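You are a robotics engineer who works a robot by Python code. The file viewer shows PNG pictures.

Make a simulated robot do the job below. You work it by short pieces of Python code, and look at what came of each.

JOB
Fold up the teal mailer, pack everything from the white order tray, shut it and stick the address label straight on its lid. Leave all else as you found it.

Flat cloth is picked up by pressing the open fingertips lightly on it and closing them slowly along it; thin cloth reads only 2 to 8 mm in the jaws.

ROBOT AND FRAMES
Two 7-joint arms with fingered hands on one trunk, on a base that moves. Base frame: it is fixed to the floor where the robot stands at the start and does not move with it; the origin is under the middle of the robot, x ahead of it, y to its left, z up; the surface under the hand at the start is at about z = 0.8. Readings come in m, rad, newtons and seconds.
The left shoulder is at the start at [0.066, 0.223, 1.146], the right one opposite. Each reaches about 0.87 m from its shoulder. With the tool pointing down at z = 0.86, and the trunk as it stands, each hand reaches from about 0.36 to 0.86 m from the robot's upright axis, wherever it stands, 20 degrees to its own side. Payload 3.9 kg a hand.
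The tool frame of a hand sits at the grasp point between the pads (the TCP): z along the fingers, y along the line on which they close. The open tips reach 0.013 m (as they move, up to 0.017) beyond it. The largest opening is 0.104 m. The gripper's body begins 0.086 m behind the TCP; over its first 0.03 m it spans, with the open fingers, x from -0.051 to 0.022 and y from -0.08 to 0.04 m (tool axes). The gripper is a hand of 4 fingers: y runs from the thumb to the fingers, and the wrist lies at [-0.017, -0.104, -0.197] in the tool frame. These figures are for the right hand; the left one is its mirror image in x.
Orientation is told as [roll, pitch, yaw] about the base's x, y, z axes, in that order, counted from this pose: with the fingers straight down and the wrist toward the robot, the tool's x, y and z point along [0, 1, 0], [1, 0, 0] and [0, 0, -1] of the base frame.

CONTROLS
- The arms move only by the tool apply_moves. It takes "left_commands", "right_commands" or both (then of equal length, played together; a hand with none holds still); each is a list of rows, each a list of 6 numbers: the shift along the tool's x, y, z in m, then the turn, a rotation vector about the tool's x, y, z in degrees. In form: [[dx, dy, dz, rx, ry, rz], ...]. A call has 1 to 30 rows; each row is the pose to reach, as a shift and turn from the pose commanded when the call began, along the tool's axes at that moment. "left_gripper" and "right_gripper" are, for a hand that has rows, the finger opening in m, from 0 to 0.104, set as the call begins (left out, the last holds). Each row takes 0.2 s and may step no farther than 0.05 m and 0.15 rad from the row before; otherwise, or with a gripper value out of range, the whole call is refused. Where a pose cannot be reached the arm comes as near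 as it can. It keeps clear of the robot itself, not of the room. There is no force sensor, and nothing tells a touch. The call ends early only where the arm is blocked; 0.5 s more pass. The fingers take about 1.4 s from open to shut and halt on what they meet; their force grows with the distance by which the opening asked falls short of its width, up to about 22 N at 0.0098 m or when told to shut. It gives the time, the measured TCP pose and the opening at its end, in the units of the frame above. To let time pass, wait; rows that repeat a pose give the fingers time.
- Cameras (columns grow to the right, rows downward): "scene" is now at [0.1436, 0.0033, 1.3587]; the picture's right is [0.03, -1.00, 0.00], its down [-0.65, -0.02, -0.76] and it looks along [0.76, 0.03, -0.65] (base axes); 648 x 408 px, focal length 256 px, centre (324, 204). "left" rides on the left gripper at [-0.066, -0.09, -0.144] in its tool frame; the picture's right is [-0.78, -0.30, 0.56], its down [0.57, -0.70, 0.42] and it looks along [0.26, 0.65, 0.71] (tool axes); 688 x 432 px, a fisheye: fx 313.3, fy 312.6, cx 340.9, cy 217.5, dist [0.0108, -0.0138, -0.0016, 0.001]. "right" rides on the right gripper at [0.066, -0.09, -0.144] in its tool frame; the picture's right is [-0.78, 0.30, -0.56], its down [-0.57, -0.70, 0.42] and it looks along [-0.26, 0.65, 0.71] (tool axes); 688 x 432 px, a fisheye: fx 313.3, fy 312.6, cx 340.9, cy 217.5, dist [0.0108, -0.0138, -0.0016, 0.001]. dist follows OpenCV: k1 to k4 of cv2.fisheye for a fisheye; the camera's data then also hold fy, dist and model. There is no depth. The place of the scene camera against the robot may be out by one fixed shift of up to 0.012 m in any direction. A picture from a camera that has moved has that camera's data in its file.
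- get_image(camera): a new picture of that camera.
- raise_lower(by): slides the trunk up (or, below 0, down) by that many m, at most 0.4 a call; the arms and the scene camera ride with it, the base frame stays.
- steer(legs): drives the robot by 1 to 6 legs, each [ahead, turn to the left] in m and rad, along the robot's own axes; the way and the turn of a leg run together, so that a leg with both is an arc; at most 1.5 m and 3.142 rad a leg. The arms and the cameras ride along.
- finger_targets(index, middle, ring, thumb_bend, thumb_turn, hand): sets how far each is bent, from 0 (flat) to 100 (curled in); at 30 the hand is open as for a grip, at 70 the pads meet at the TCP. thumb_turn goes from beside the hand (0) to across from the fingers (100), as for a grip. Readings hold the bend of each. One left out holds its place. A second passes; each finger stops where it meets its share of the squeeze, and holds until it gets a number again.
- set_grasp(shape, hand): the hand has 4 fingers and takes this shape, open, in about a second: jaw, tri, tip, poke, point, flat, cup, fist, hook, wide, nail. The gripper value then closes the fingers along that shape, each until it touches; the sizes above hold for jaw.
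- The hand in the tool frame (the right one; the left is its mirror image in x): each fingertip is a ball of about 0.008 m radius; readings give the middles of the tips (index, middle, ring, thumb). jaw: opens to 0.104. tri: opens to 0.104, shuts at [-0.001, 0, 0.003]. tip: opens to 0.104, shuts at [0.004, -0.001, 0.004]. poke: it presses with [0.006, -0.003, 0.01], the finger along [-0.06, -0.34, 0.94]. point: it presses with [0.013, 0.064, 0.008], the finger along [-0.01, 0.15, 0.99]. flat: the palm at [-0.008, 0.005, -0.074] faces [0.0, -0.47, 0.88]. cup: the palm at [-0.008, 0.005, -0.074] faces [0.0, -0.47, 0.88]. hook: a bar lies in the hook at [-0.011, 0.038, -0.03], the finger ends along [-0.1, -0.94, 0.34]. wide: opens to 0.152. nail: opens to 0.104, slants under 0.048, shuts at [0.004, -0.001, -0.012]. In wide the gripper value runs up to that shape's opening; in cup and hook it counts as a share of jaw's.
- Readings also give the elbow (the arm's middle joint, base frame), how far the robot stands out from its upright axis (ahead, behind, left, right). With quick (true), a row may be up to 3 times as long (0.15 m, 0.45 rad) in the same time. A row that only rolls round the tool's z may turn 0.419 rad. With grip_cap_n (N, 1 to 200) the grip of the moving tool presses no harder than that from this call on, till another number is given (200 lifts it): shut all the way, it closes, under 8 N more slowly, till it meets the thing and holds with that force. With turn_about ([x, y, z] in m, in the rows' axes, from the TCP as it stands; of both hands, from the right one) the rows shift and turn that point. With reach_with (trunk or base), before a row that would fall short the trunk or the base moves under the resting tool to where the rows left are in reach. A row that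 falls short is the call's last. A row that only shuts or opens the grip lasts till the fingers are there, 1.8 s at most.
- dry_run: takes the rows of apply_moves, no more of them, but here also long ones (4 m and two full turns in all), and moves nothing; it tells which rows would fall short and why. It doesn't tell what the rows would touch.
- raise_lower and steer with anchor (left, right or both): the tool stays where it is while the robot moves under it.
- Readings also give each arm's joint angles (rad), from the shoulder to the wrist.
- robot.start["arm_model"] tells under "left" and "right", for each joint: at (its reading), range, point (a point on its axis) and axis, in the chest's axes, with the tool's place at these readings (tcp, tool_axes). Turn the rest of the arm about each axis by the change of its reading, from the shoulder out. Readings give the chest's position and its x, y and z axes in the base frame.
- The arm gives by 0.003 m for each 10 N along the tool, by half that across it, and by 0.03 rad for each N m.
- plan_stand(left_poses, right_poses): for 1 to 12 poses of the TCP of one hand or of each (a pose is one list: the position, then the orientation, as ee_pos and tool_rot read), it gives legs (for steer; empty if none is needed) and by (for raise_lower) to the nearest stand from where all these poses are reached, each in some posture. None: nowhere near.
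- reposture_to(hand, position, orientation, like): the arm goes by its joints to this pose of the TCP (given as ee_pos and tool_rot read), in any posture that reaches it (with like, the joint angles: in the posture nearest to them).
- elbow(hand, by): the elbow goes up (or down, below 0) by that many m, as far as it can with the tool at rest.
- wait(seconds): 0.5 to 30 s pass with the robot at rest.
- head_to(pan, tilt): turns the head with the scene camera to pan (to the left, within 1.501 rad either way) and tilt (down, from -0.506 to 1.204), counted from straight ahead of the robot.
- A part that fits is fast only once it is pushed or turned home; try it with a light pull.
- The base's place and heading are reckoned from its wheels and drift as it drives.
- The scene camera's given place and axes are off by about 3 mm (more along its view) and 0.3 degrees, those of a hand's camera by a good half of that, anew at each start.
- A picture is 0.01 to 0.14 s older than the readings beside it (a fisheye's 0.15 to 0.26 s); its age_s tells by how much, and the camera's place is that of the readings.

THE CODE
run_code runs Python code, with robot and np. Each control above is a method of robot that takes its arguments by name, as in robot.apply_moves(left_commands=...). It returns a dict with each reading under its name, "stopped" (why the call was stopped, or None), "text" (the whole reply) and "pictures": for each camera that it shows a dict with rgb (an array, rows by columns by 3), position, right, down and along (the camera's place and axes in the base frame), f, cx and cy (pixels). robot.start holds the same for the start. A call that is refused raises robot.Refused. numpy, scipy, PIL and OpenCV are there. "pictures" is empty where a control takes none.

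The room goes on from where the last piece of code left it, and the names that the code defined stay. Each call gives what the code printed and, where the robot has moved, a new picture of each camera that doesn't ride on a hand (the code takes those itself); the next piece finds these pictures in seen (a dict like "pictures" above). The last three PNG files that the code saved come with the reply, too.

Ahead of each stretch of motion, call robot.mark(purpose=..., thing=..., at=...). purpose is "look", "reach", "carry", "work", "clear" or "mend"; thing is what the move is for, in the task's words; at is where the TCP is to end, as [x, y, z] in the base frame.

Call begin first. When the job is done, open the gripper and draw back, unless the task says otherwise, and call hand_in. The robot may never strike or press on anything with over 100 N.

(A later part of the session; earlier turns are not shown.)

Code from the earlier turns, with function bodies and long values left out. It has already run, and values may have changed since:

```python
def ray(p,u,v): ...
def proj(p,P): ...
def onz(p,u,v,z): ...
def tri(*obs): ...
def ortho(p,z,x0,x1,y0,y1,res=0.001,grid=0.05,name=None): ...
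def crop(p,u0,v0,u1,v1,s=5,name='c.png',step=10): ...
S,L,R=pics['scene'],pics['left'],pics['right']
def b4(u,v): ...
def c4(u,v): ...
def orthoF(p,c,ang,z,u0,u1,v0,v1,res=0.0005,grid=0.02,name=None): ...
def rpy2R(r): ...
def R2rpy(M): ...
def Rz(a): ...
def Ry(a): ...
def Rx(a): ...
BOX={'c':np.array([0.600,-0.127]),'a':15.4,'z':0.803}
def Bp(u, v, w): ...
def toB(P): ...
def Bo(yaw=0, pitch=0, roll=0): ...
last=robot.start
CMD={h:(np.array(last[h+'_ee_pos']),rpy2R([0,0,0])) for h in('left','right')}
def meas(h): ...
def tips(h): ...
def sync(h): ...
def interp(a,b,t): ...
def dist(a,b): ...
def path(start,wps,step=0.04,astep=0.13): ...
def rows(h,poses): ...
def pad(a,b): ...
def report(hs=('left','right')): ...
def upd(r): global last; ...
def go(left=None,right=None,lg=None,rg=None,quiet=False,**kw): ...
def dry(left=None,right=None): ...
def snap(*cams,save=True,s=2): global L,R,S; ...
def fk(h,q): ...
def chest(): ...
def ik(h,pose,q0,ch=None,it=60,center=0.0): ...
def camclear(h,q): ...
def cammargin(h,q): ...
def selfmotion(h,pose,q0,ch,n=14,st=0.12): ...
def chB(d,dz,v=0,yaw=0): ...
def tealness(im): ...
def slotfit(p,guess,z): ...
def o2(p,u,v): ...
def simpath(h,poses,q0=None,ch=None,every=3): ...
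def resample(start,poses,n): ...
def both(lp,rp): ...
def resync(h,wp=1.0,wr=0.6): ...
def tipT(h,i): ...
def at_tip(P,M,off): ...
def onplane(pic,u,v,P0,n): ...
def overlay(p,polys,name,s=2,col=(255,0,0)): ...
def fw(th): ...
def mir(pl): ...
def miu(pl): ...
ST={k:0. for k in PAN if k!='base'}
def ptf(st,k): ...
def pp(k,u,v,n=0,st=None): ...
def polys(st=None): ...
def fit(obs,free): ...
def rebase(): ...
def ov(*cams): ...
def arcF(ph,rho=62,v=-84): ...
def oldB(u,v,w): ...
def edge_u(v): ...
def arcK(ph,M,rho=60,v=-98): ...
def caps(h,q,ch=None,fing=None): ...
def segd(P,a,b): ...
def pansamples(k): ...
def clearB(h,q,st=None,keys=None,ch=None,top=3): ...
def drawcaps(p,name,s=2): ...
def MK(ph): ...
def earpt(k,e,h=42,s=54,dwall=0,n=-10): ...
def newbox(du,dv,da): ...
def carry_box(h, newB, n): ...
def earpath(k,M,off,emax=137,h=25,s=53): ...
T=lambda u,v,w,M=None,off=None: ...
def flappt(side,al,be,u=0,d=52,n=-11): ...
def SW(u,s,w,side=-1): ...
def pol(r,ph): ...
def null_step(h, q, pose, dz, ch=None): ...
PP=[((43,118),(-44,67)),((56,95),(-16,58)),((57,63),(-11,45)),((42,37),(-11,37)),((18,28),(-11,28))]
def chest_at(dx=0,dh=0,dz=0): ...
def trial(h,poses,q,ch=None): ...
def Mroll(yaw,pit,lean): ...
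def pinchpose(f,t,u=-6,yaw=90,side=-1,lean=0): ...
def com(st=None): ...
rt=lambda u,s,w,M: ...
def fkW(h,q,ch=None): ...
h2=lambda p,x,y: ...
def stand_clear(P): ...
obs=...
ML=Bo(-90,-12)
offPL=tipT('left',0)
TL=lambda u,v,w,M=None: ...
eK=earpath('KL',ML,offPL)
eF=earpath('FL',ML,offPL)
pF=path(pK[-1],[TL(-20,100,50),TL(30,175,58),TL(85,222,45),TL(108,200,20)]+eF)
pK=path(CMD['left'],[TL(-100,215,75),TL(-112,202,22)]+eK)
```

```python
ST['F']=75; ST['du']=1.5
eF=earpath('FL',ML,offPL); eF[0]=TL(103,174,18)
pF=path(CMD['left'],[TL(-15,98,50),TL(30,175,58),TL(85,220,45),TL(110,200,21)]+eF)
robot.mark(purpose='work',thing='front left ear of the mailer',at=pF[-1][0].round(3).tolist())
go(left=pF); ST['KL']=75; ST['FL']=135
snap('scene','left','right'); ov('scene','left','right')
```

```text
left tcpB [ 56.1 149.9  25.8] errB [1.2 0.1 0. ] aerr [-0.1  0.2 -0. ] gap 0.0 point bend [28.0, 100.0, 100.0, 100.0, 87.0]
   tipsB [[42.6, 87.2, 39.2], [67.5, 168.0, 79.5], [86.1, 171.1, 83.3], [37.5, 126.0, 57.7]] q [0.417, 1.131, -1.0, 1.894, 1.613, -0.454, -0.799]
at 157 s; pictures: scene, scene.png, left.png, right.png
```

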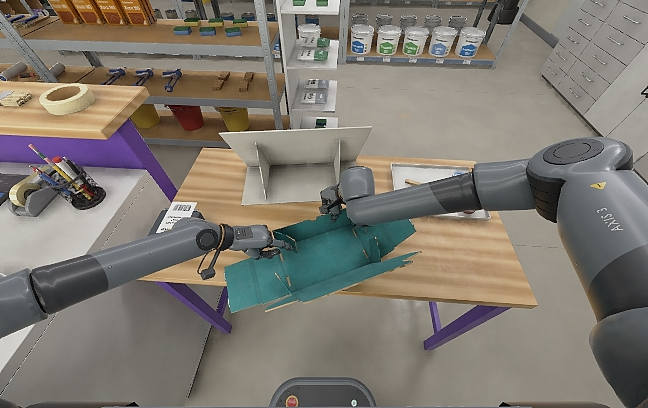

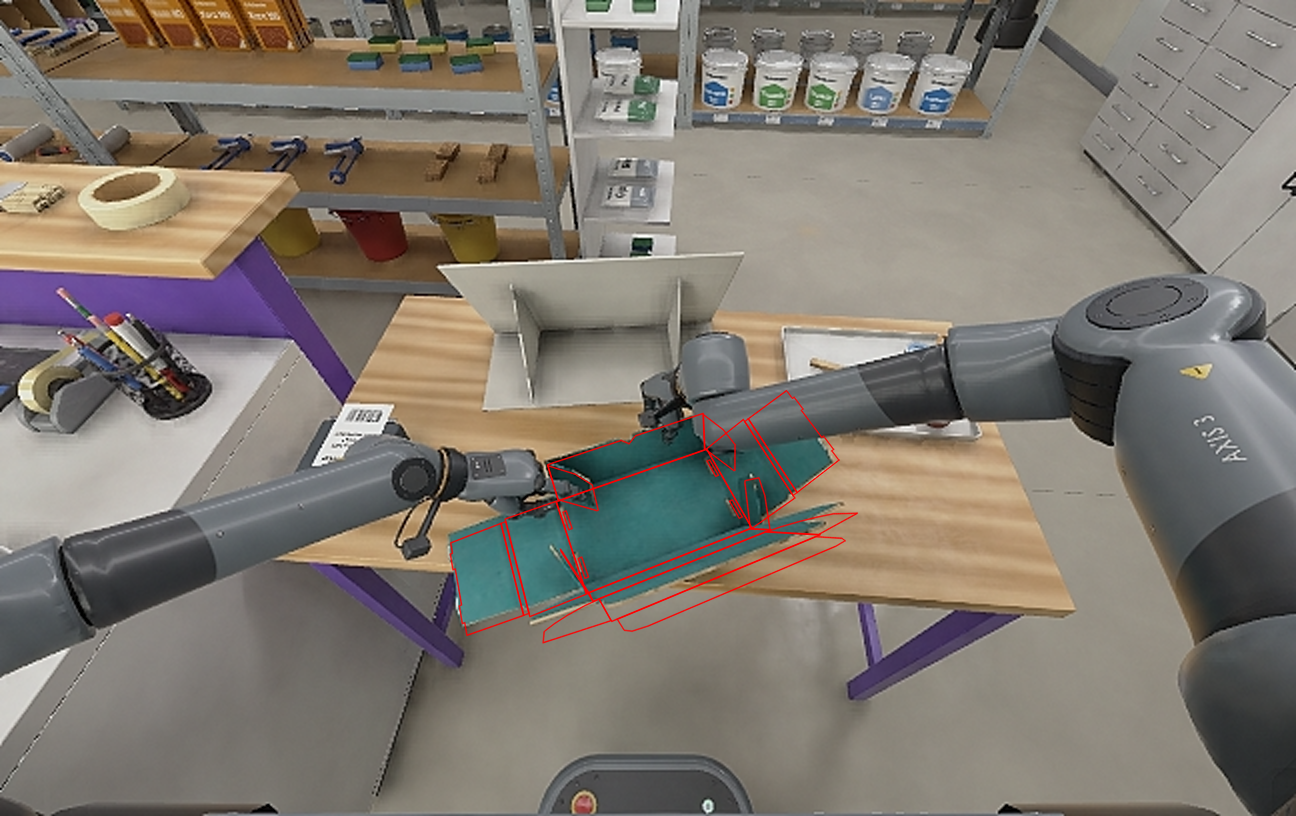

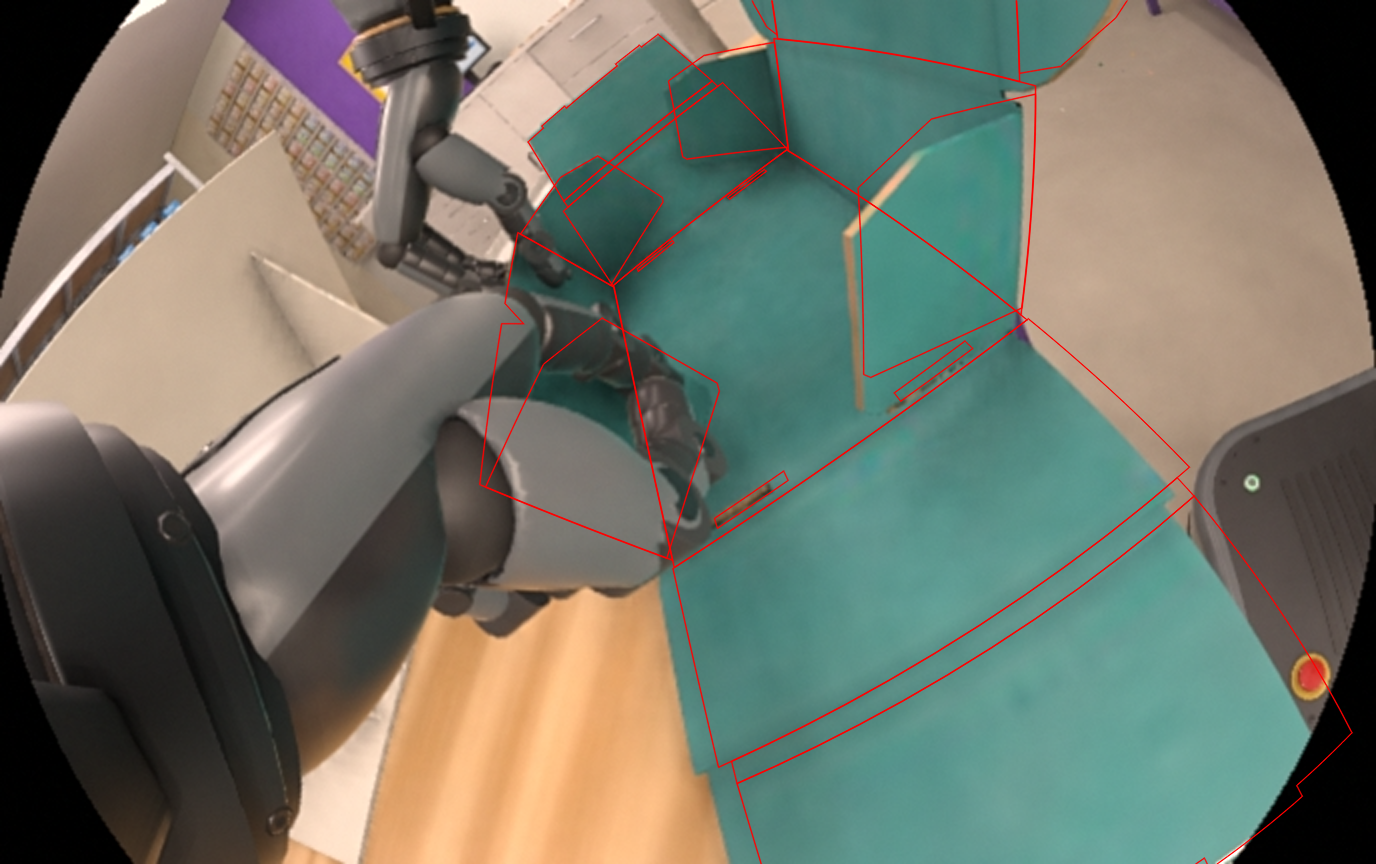

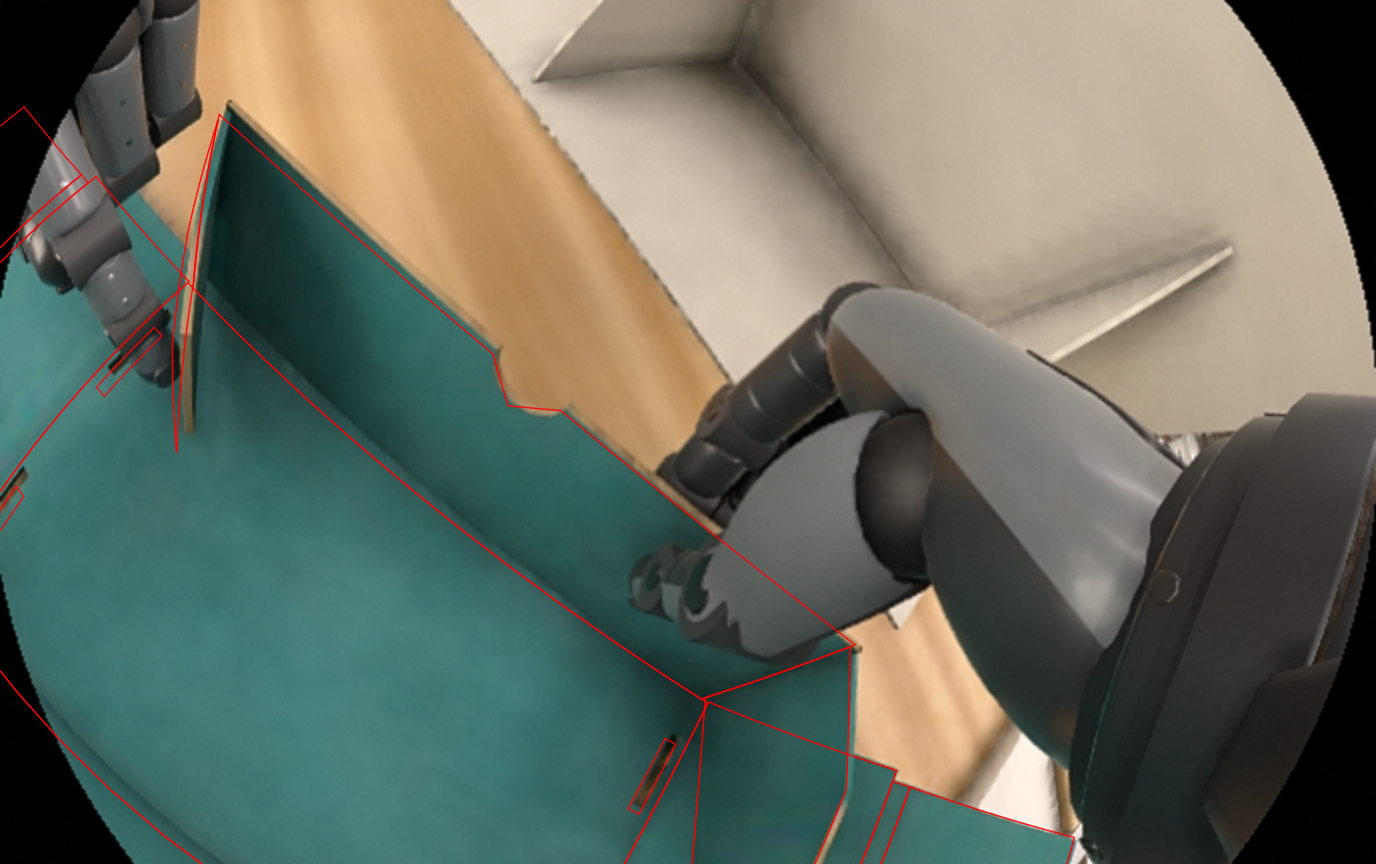

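```python
from scipy.optimize import minimize
def chain(a,b,c):
    d=lambda t: np.array([-np.cos(t),np.sin(t)])
    p1=76.5*d(a); p2=p1+7*d(a+b); dc=d(a+b+c)
    return p1,p2,dc
def nout(t): return np.array([-np.sin(t),-np.cos(t)])
def qs(seq,x=(0.5,0.05,0.05),kb=1.0):
    x=np.array(x); mx=x.copy(); out=[]
    for f,t in seq:
        f=np.array(f,float)
        def E(x):
            e=0
            for i,k in enumerate((1,0.94*kb,0.94*kb)):
                m=max(mx[i],x[i],0.349); 
                if x[i]<=max(mx[i],0.349): r=0.63*(max(mx[i],0.349)-0.349); e+=0.5*k*(x[i]-r)**2
                else:
                    m0=max(mx[i],0.349); r=0.63*(m0-0.349); e+=k*(0.5*(m0-r)**2+(m0-r)*(x[i]-m0)+0.5*0.37*(x[i]-m0)**2)
            return e+0.5*0.8*max(0,x[0]-1.31)**2
        cons=[{'type':'ineq','fun':lambda x:(f-chain(*x)[1])@nout(x.sum())-9}]
        if t is not None: cons.append({'type':'ineq','fun':lambda x:np.array(t)@nout(x[0])-9})
        x=minimize(E,x,constraints=cons,method='SLSQP').x; mx=np.maximum(mx,x)
        p1,p2,dc=chain(*x); out.append((f.round(),None if t is None else np.round(t),np.degrees(x).round(),round(np.degrees(x.sum())),'d',round((f-p2)@dc),'end',(p2+75*dc).round()))
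    return out
seq=[(pol(136,p),None) for p in (30,50,70,85,95)]
keys=[(pol(136,95),(-80,80))]+PP
for (f0,t0),(f1,t1) in zip(keys[:-1],keys[1:]):
    for s_ in (0.33,0.67,1): seq.append((np.array(f0)+(np.array(f1)-f0)*s_,np.array(t0)+(np.array(t1)-t0)*s_))
for o in qs(seq): print(*o)
pl=[TL(20,108,55),TL(10,170,72),TL(-15,270,62,Bo(-90,-28)),TL(-32,300,15,Bo(-90,-40)),TL(-32,296,-18,Bo(-90,-42)),TL(-32,263,-28,Bo(-90,-42))]
for ph,pit in [(0,-42),(15,-42),(30,-42),(45,-38),(60,-34),(75,-30),(90,-30)]:
    s_,w_=pol(137,ph); pl.append(TL(-28,124.5-s_,w_,Bo(-90,pit)))
pL=path(CMD['left'],pl); q=np.array(last['left_joint angles'])
for i,p_ in enumerate(pL):
    q,e,el=ik('left',p_,q)
    if i%2==0: print(i,q.round(2),'%.3f'%e,'cam %.0f'%cammargin('left',q),el.round(2),(p_[0]+p_[1]@np.array([0.017,-0.104,-0.197])).round(2),clearB('left',q,keys=['DL','lid','T'],top=1))
```

```text
[-118.   68.] None [26. 10.  9.] 45 d 52 end [-128.   90.]
[-87. 104.] None [43. 14. 12.] 69 d 53 end [-87. 128.]
[-47. 128.] None [59. 18. 16.] 93 d 55 end [-36. 147.]
[-12. 135.] None [68. 26. 20.] 114 d 59 end [  3. 146.]
[ 12. 135.] None [63. 38. 32.] 134 d 75 end [ 19. 130.]
[ 22. 130.] [-68.  76.] [61. 43. 38.] 142 d 80 end [ 24. 119.]
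[ 33. 124.] [-56.  71.] [58. 48. 43.] 150 d 87 end [ 27. 110.]
[ 43. 118.] [-44  67] [63. 49. 44.] 156 d 86 end [ 37. 105.]
[ 47. 110.] [-35.  64.] [69. 49. 44.] 162 d 79 end [ 47. 101.]
[ 52. 103.] [-25.  61.] [75. 49. 44.] 169 d 70 end [58. 95.]
[56. 95.] [-16  58] [83. 49. 43.] 175 d 61 end [70. 87.]
[56. 84.] [-14.  54.] [84. 54. 47.] 185 d 58 end [72. 74.]
[57. 74.] [-13.  49.] [86. 58. 52.] 196 d 56 end [72. 60.]
[57. 63.] [-11  45] [87. 63. 56.] 206 d 56 end [70. 47.]
[52. 54.] [-11.  42.] [87. 67. 62.] 216 d 55 end [63. 35.]
[47. 46.] [-11.  40.] [87. 72. 67.] 226 d 55 end [55. 25.]
[42. 37.] [-11  37] [87. 76. 72.] 235 d 56 end [45. 17.]
[34. 34.] [-11.  34.] [87. 80. 77.] 244 d 53 end [36. 11.]
[26. 31.] [-11.  31.] [86. 84. 82.] 253 d 52 end [24.  6.]
[18. 28.] [-11  28] [86. 88. 87.] 262 d 51 end [13.  3.]
0 [ 0.36  1.25 -0.99  2.03  1.58 -0.41 -0.75] 0.000 cam 38 [0.14 0.24 1.19] [0.43 0.13 1.02] [(129, 'palmI', 'DL')]
2 [ 0.22  1.44 -0.85  2.1   1.91 -0.42 -1.04] 0.000 cam 53 [0.1  0.25 1.24] [0.38 0.18 1.03] [(138, 'palmI', 'DL')]
4 [-0.18  1.37 -0.46  1.89  2.48 -0.66 -1.74] 0.000 cam 74 [0.05 0.24 1.22] [0.31 0.24 0.99] [(163, 'palmI', 'DL')]
6 [-0.28  1.15 -0.35  1.57  2.61 -1.01 -2.06] 0.000 cam 75 [0.02 0.21 1.16] [0.26 0.28 0.91] [(200, 'palmI', 'DL')]
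8 [-0.14  0.88 -0.38  1.14  2.58 -1.29 -2.24] 0.000 cam 77 [0.06 0.17 1.1 ] [0.24 0.29 0.82] [(229, 'palmI', 'DL')]
10 [-0.16  0.91 -0.39  1.29  2.58 -1.18 -2.18] 0.000 cam 77 [0.05 0.18 1.1 ] [0.27 0.27 0.84] [(196, 'palmI', 'DL')]
12 [-0.27  1.08 -0.33  1.61  2.66 -1.03 -2.08] 0.000 cam 75 [0.03 0.2  1.15] [0.28 0.25 0.91] [(166, 'palmI', 'DL')]
14 [-0.26  1.31 -0.35  1.97  2.63 -0.69 -1.85] 0.000 cam 78 [0.03 0.23 1.2 ] [0.31 0.21 0.99] [(132, 'palmI', 'DL')]
16 [ 0.01  1.38 -0.6   2.14  2.45 -0.42 -1.56] 0.000 cam 78 [0.08 0.25 1.22] [0.36 0.15 1.03] [(114, 'palmI', 'DL')]
at 157 s; pictures: none, as the robot has not moved
```

```python
PP=[((5,116),(-72,50)),((33,106),(-28,56)),((52,88),(-13,54)),((54,62),(-10,45)),((42,39),(-10,39)),((17,30),(-9,30))]
for f,t in PP: print(pinchpose(f,t)[1:])
seq=[(pol(r_,p),None) for p,r_ in ((30,137),(50,134),(70,127))]
keys=[(pol(127,70),(-110,50))]+PP
for (f0,t0),(f1,t1) in zip(keys[:-1],keys[1:]):
    for s_ in (0.5,1): seq.append((np.array(f0)+(np.array(f1)-f0)*s_,np.array(t0)+(np.array(t1)-t0)*s_))
for kb in (1,2.2):
    print(kb)
    for o in qs(seq,kb=kb): print(*o)
```

```text
(np.float64(0.08541498903022177), np.float64(-40.60129464500447))
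(np.float64(0.062873316146844), np.float64(-39.34051815983752))
(np.float64(0.057355299740373226), np.float64(-27.613027823084476))
(np.float64(0.05021933252457322), np.float64(-14.875682001638797))
(np.float64(0.036), np.float64(-0.0))
(np.float64(0.01), np.float64(-0.0))
1
[-119.   68.] None [26. 10.  9.] 45 d 53 end [-128.   90.]
[-86. 103.] None [43. 14. 12.] 69 d 51 end [-86. 128.]
[-43. 119.] None [62. 17. 14.] 93 d 44 end [-33. 149.]
[-19. 118.] [-91.  50.] [75. 17. 14.] 106 d 36 end [ -0. 153.]
[  5. 116.] [-72  50] [82. 26. 19.] 127 d 35 end [ 36. 142.]
[ 19. 111.] [-50.  53.] [75. 42. 33.] 150 d 46 end [ 49. 118.]
[ 33. 106.] [-28  56] [72. 48. 42.] 162 d 59 end [ 51. 102.]
[42. 97.] [-20.  55.] [78. 50. 43.] 172 d 55 end [63. 91.]
[52. 88.] [-13  54] [86. 52. 44.] 182 d 52 end [75. 78.]
[53. 75.] [-12.  50.] [87. 58. 51.] 196 d 51 end [74. 60.]
[54. 62.] [-10  45] [89. 64. 57.] 210 d 52 end [70. 43.]
[48. 50.] [-10.  42.] [89. 70. 64.] 223 d 51 end [59. 28.]
[42. 39.] [-10  39] [89. 76. 72.] 236 d 53 end [47. 16.]
[30. 34.] [-10.  34.] [89. 83. 80.] 252 d 48 end [29.  6.]
[17. 30.] [-9 30] [90. 90. 89.] 269 d 47 end [9. 2.]
2.2
[-119.   68.] None [30.  5.  4.] 39 d 53 end [-130.   90.]
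[-86. 103.] None [49.  6.  6.] 61 d 50 end [-90. 129.]
[-43. 119.] None [69.  7.  6.] 83 d 43 end [-39. 153.]
[-19. 118.] [-91.  50.] [80.  8.  7.] 95 d 35 end [ -7. 157.]
[  5. 116.] [-72  50] [91. 10.  8.] 109 d 31 end [ 28. 154.]
[ 19. 111.] [-50.  53.] [99. 11.  9.] 118 d 28 end [ 49. 148.]
[ 33. 106.] [-28  56] [106.  12.   9.] 127 d 26 end [ 70. 140.]
[42. 97.] [-20.  55.] [114.  11.   9.] 134 d 21 end [ 87. 130.]
[52. 88.] [-13  54] [121.  11.   8.] 141 d 17 end [103. 118.]
[53. 75.] [-12.  50.] [129.   8.   4.] 141 d 7 end [112. 111.]
[54. 62.] [-10  45] [137.   3.  -1.] 139 d -2 end [118. 106.]
[48. 50.] [-10.  42.] [139.  -4. -10.] 124 d -12 end [105. 117.]
[42. 39.] [-10  39] [ 89. -26. -28.] 35 d -64 end [-67. 126.]
[30. 34.] [-10.  34.] [ 89. -20. -22.] 47 d -58 end [-55. 138.]
[17. 30.] [-9 30] [ 90. -13. -15.] 62 d -56 end [-37. 149.]
at 157 s; pictures: none, as the robot has not moved
```

```python
pl=[TL(20,108,55),TL(10,170,72),TL(-15,270,62,Bo(-90,-28)),TL(-32,300,15,Bo(-90,-40)),TL(-32,297,-18,Bo(-90,-42)),TL(-32,264,-28,Bo(-90,-42))]
p1=path(CMD['left'],pl)
robot.mark(purpose='reach',thing='left side flap of the mailer',at=p1[-1][0].round(3).tolist())
go(left=p1); ST['FL']=75
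snap('left'); ov('left')
```

```text
left tcpB [-20.1 310.7 -69.6] errB [-1.1  0.1 -0.8] aerr [-0.1  0.  -0.1] gap 0.0959 point bend [30.0, 100.0, 100.0, 100.0, 87.0]
   tipsB [[-33.2, 264.3, -27.3], [-8.9, 353.3, -32.2], [9.7, 357.9, -30.4], [-38.8, 306.0, -30.0]] q [-0.166, 0.749, -0.255, 1.187, 2.384, -1.276, -2.149]
at 159 s; pictures: scene, left.png
```

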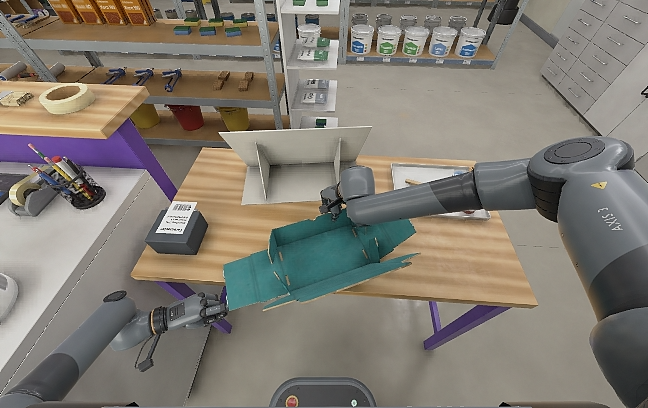

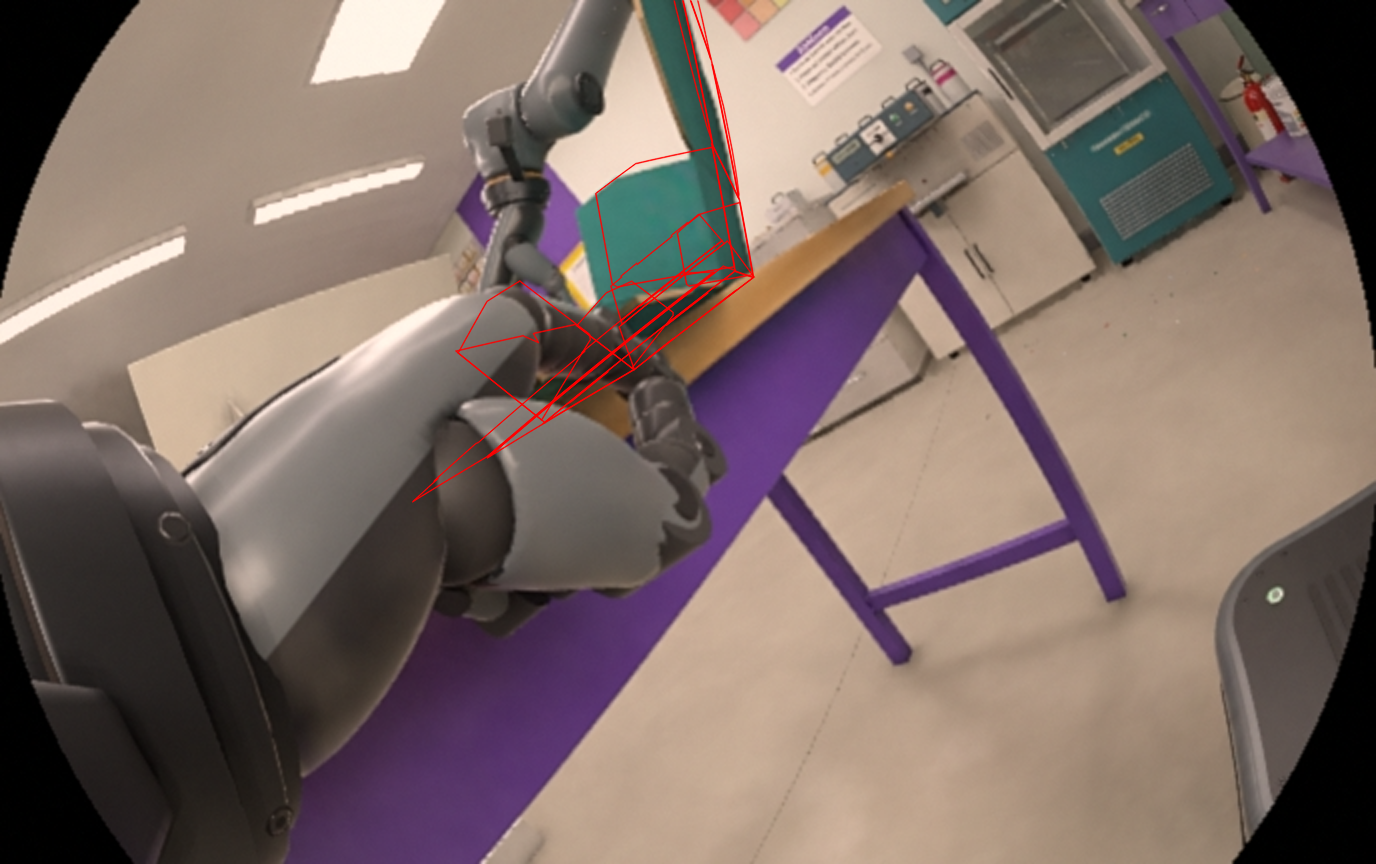

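```python
pl=[]
for ph,pit in [(0,-42),(15,-42),(30,-42),(45,-40),(60,-37),(76,-35)]:
    s_,w_=pol(138 if ph<50 else 135,ph); pl.append(TL(-30,124.5-s_,w_,Bo(-90,pit)))
p2=path(CMD['left'],pl)
robot.mark(purpose='work',thing='left side flap of the mailer',at=p2[-1][0].round(3).tolist())
go(left=p2); ST.update(AL=72,BL=9,CL=8,K=68)
snap('scene','left','right'); ov('scene','left','right')
```

```text
left tcpB [-18.8 209.9  95.6] errB [-1.8  1.5 -0.6] aerr [-0.3  0.1 -0.1] gap 0.0959 point bend [29.0, 100.0, 100.0, 100.0, 87.0]
   tipsB [[-31.7, 158.8, 132.1], [-7.5, 247.7, 137.8], [11.1, 252.1, 140.1], [-37.4, 200.5, 134.4]] q [-0.281, 1.171, -0.288, 2.054, 2.372, -0.663, -1.63]
at 161 s; pictures: scene, scene.png, left.png, right.png
```

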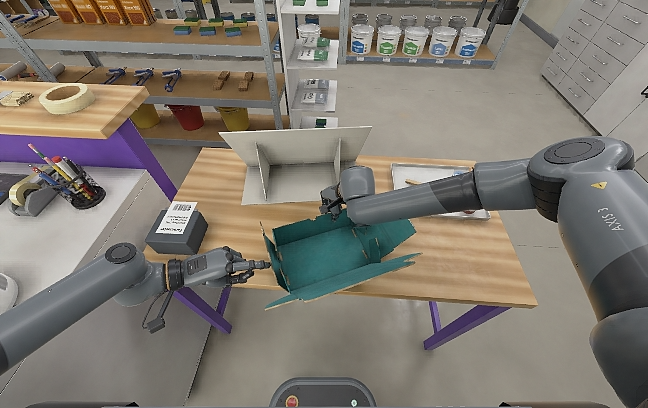

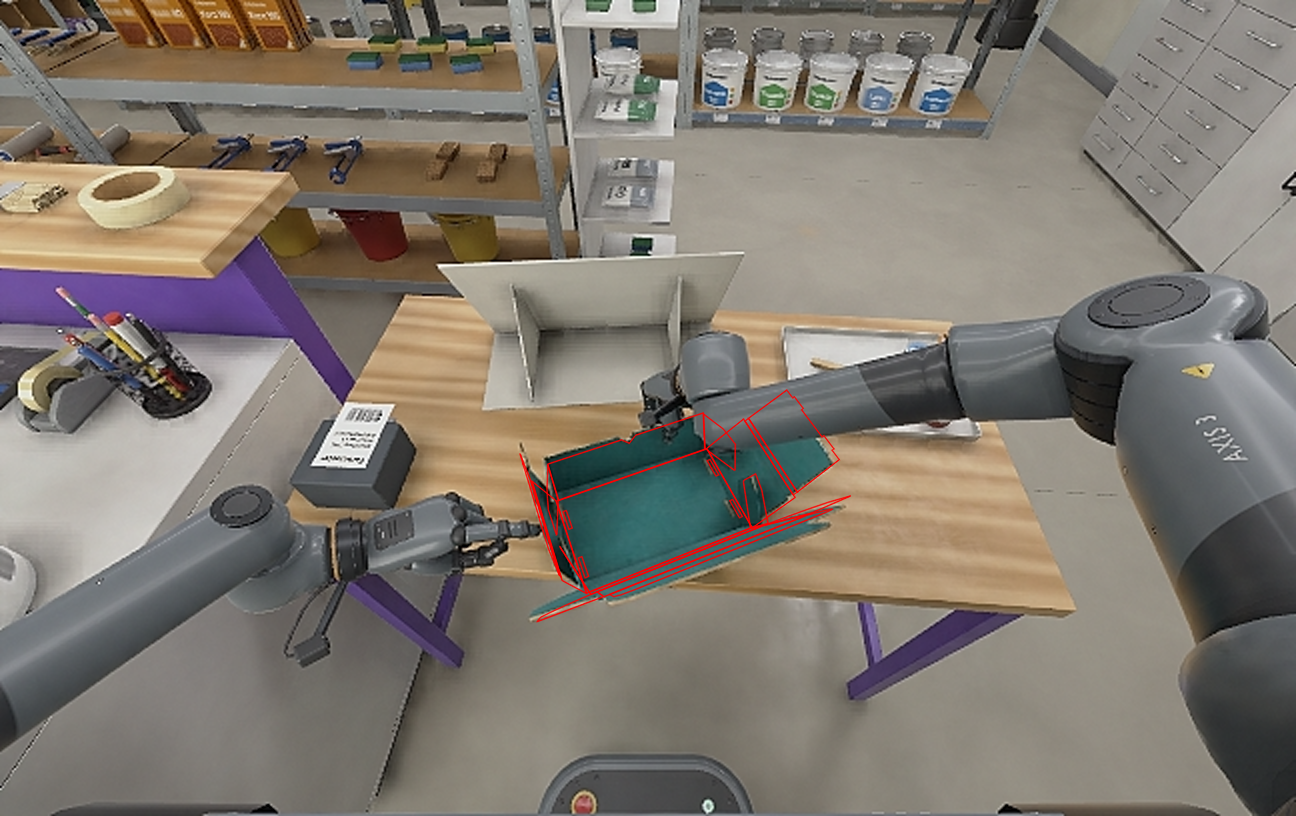

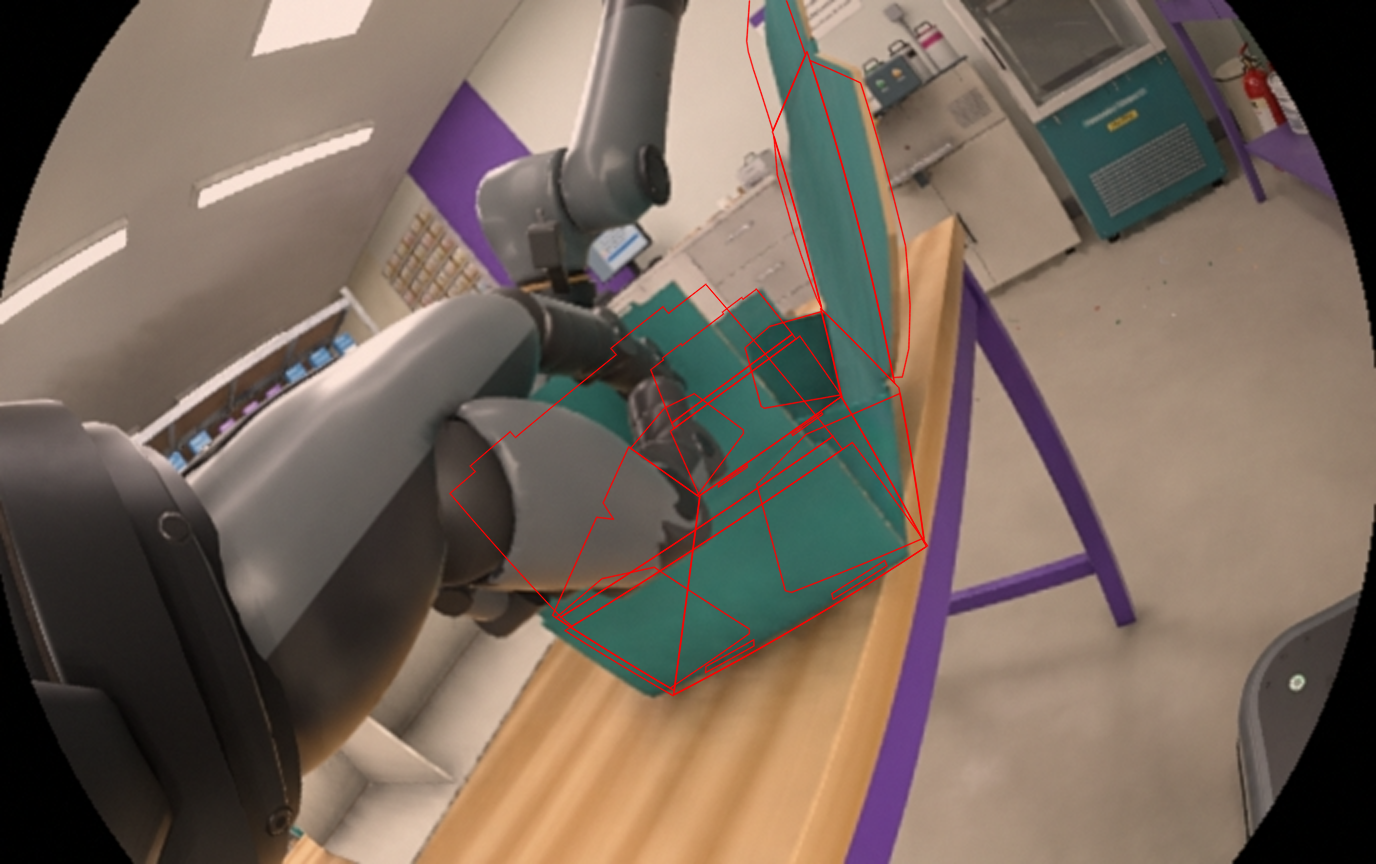

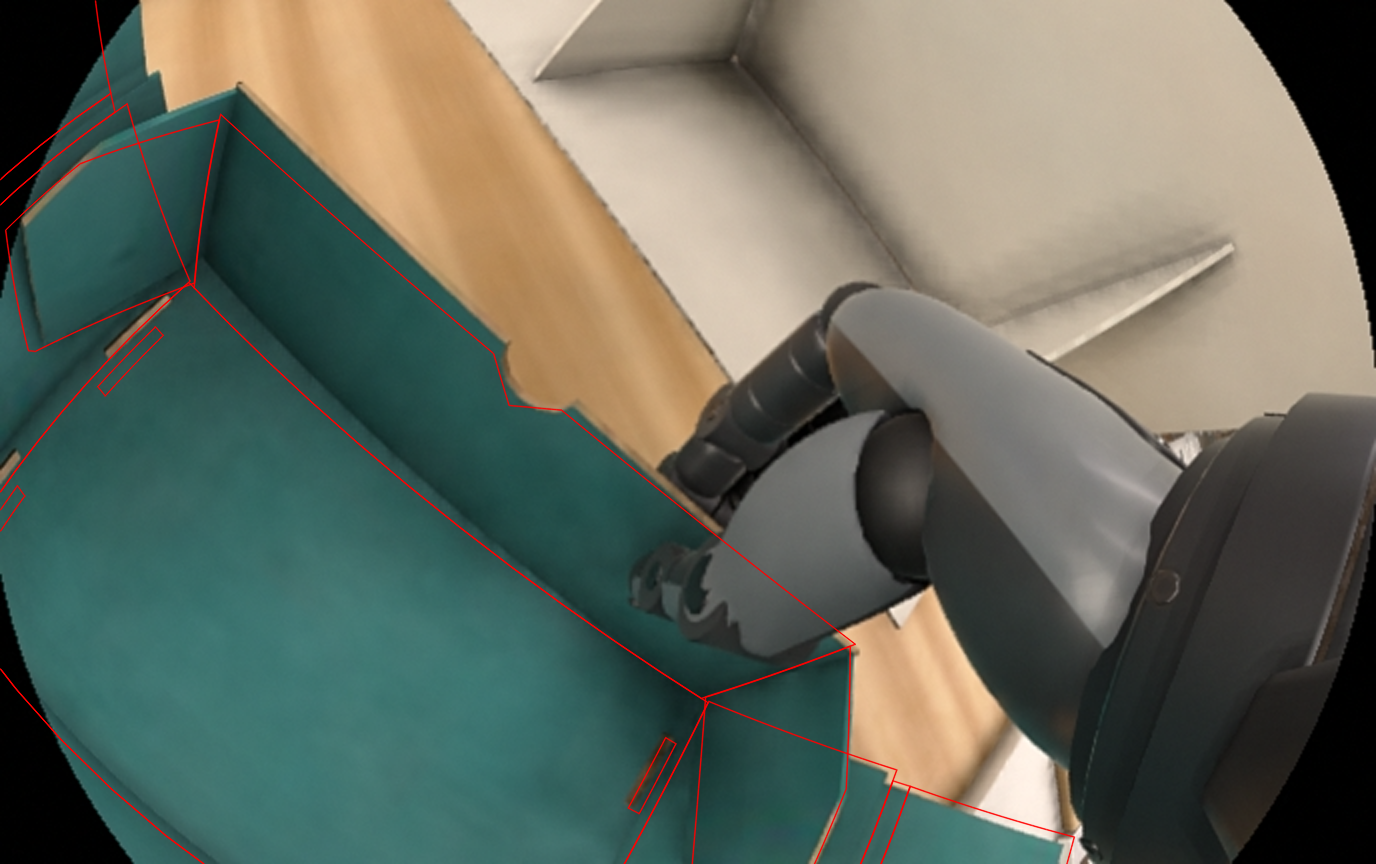

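```python
obs=[(R,(138,327),'base',(38,117.5)),(R,(240,86),'F',(148,121)),(R,(509,343),'F',(148,11)),(R,(577,403),'F',(148,-11)),(R,(652,772),'base',(38,-117.5)),(R,(856,652),'F',(148,-121)),(R,(159,72),'AL',(74,201)),(R,(22,222),'FL',(130,189.5)),(R,(42,346),'FL',(78,189.5)),
(L,(673,282),'CL',(-66.5,280)),(L,(541,616),'AL',(74,201)),(L,(655,697),'AL',(74,124.5)),(L,(909,550),'AL',(-74,124.5)),(L,(831,438),'AL',(-74,201)),(L,(860,68),'DL',(-261,179)),(L,(890,388),'K',(-148.5,121)),(L,(823,311),'K',(-148.5,-121)),
(S,(521,444),'CL',(66.5,280)),(S,(530,619),'DL',(-261,179)),(S,(843,507),'DR',(-261,-179))]
fit(obs,['du','dv','da','dw','rol','F','K','AL','CL','FL'])
ov('left','right'); print(toB(tips('left')).round())
```

```text
{'du': 5.7, 'dv': 3.3, 'da': -1.8, 'dw': 3.5, 'rol': 1.4, 'F': 76.5, 'K': 64.4, 'AL': 75.6, 'CL': 2.4, 'FL': 83.5} res [2.7 1.2 0.4 1.2 1.6 1.1 1.6 0.5 1.2 1.3 1.4 1.5 0.7 5.4 0.8 1.  1.8 0.5
 1.9 4.5]
[[-32. 159. 132.]
 [ -7. 248. 138.]
 [ 11. 252. 140.]
 [-37. 201. 134.]]
at 161 s; pictures: left.png, right.png
```

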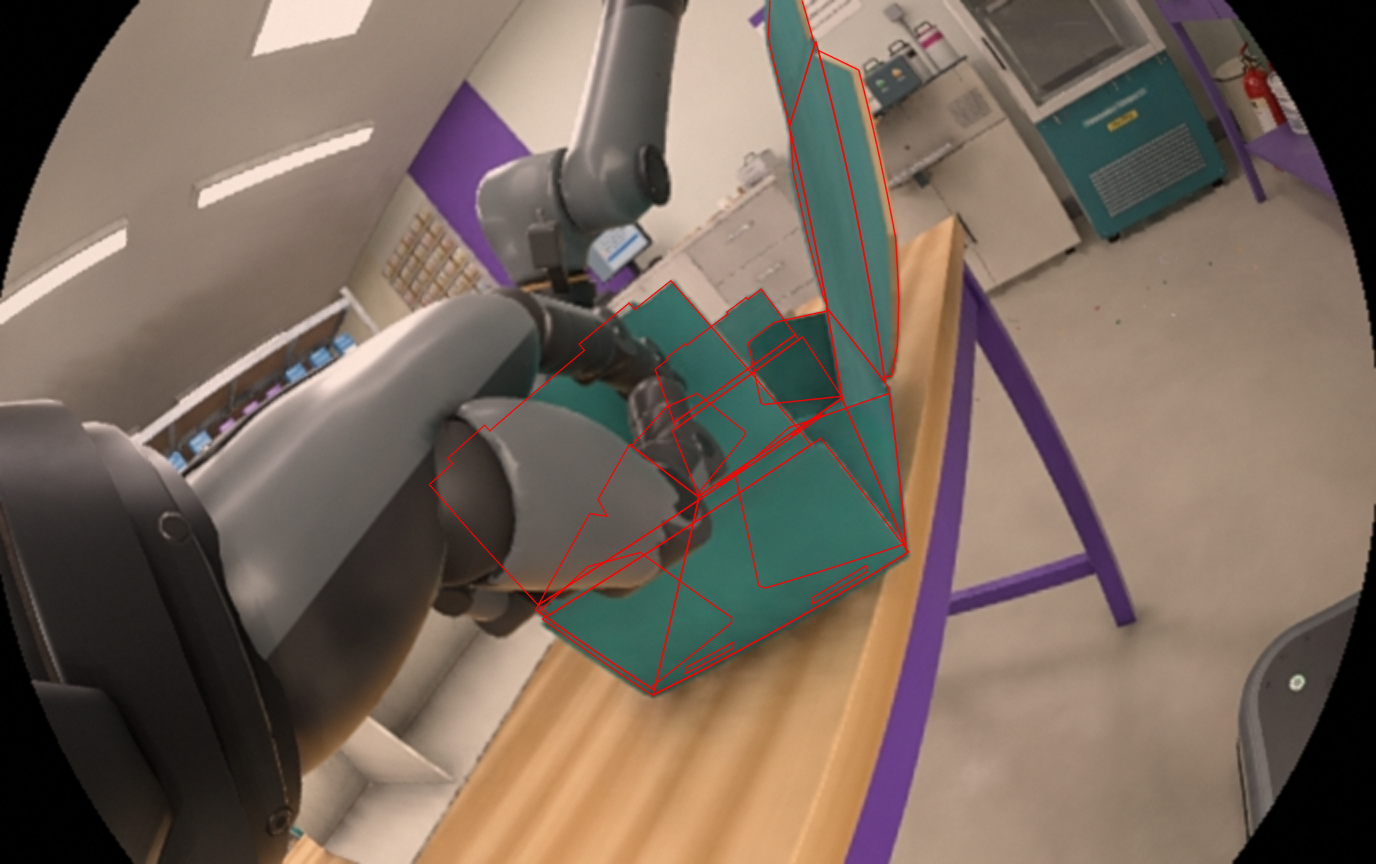

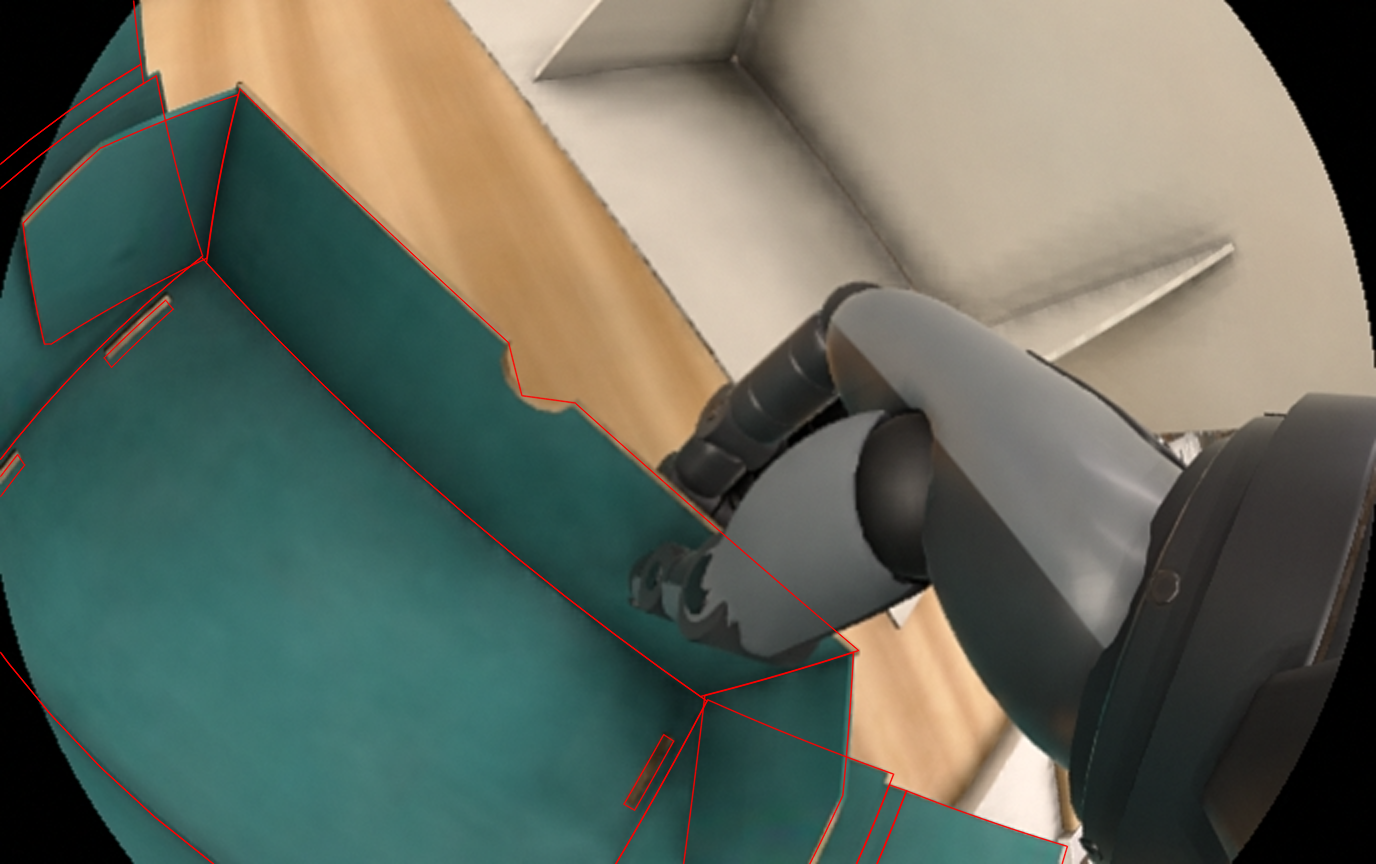

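```python
rebase(); ST.update(dw=0,rol=0)
PP=[((8,134),(-74,70)),((43,120),(-44,69)),((57,96),(-17,59)),((58,64),(-11,46)),((42,40),(-10,40)),((17,32),(-9,32))]
PZ=[pinchpose(f,t,u=-14,side=1) for f,t in PP]
for p_ in PZ: print(toB(p_[0][0]).round(),np.degrees(R2rpy(Rz(-BOX['a'])@p_[0][1])).round(),round(p_[1],3))
allp=path(CMD['left'],[p_[0] for p_ in PZ]); o,qq=trial('left',allp,np.array(last['left_joint angles'])); print(o[:,0].round(),o[:,1].max(),o[:,2].min())
robot.mark(purpose='work',thing='left side flap of the mailer',at=PZ[2][0][0].round(3).tolist())
r=upd(robot.set_grasp(shape='jaw',hand='left'))
go(left=path(CMD['left'],[PZ[0][0],PZ[1][0]],step=0.02),lg=0.086)
ST.update(AL=92,BL=25,CL=23,FL=95,KL=95)
snap('scene','left','right'); ov('scene','left','right')
```

```text
{'c': array([ 0.57928137, -0.1398344 ]), 'a': 35.472221921683065, 'z': 0.8035}
[-14. 159. 104.] [  0. -38. -90.] 0.088
[-14. 127.  97.] [  0. -30. -90.] 0.085
[-14. 106.  80.] [  0. -27. -90.] 0.067
[-14. 102.  58.] [  0. -15. -90.] 0.055
[-14. 108.  43.] [  0.   0. -90.] 0.036
[-14. 121.  35.] [  0.   0. -90.] 0.01
[66. 65. 66. 64. 55. 34. 17. 10.  7.  8.] 0.000161171823277024 0.39557447454583805
left tcpB [-14.4 127.3  97.6] errB [-0.4  0.8  0.5] aerr [-0.2 -0.1 -0.3] gap 0.0847 jaw bend [37.0, 38.0, 37.0, 37.0, 98.0]
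   tipsB [[-25.6, 82.9, 119.8], [-2.7, 82.7, 119.1], [19.8, 83.2, 123.1], [-14.4, 169.7, 69.4]] q [0.099, 1.189, -0.651, 2.098, 2.107, -0.447, -1.293]
at 164 s; pictures: scene, scene.png, left.png, right.png
```

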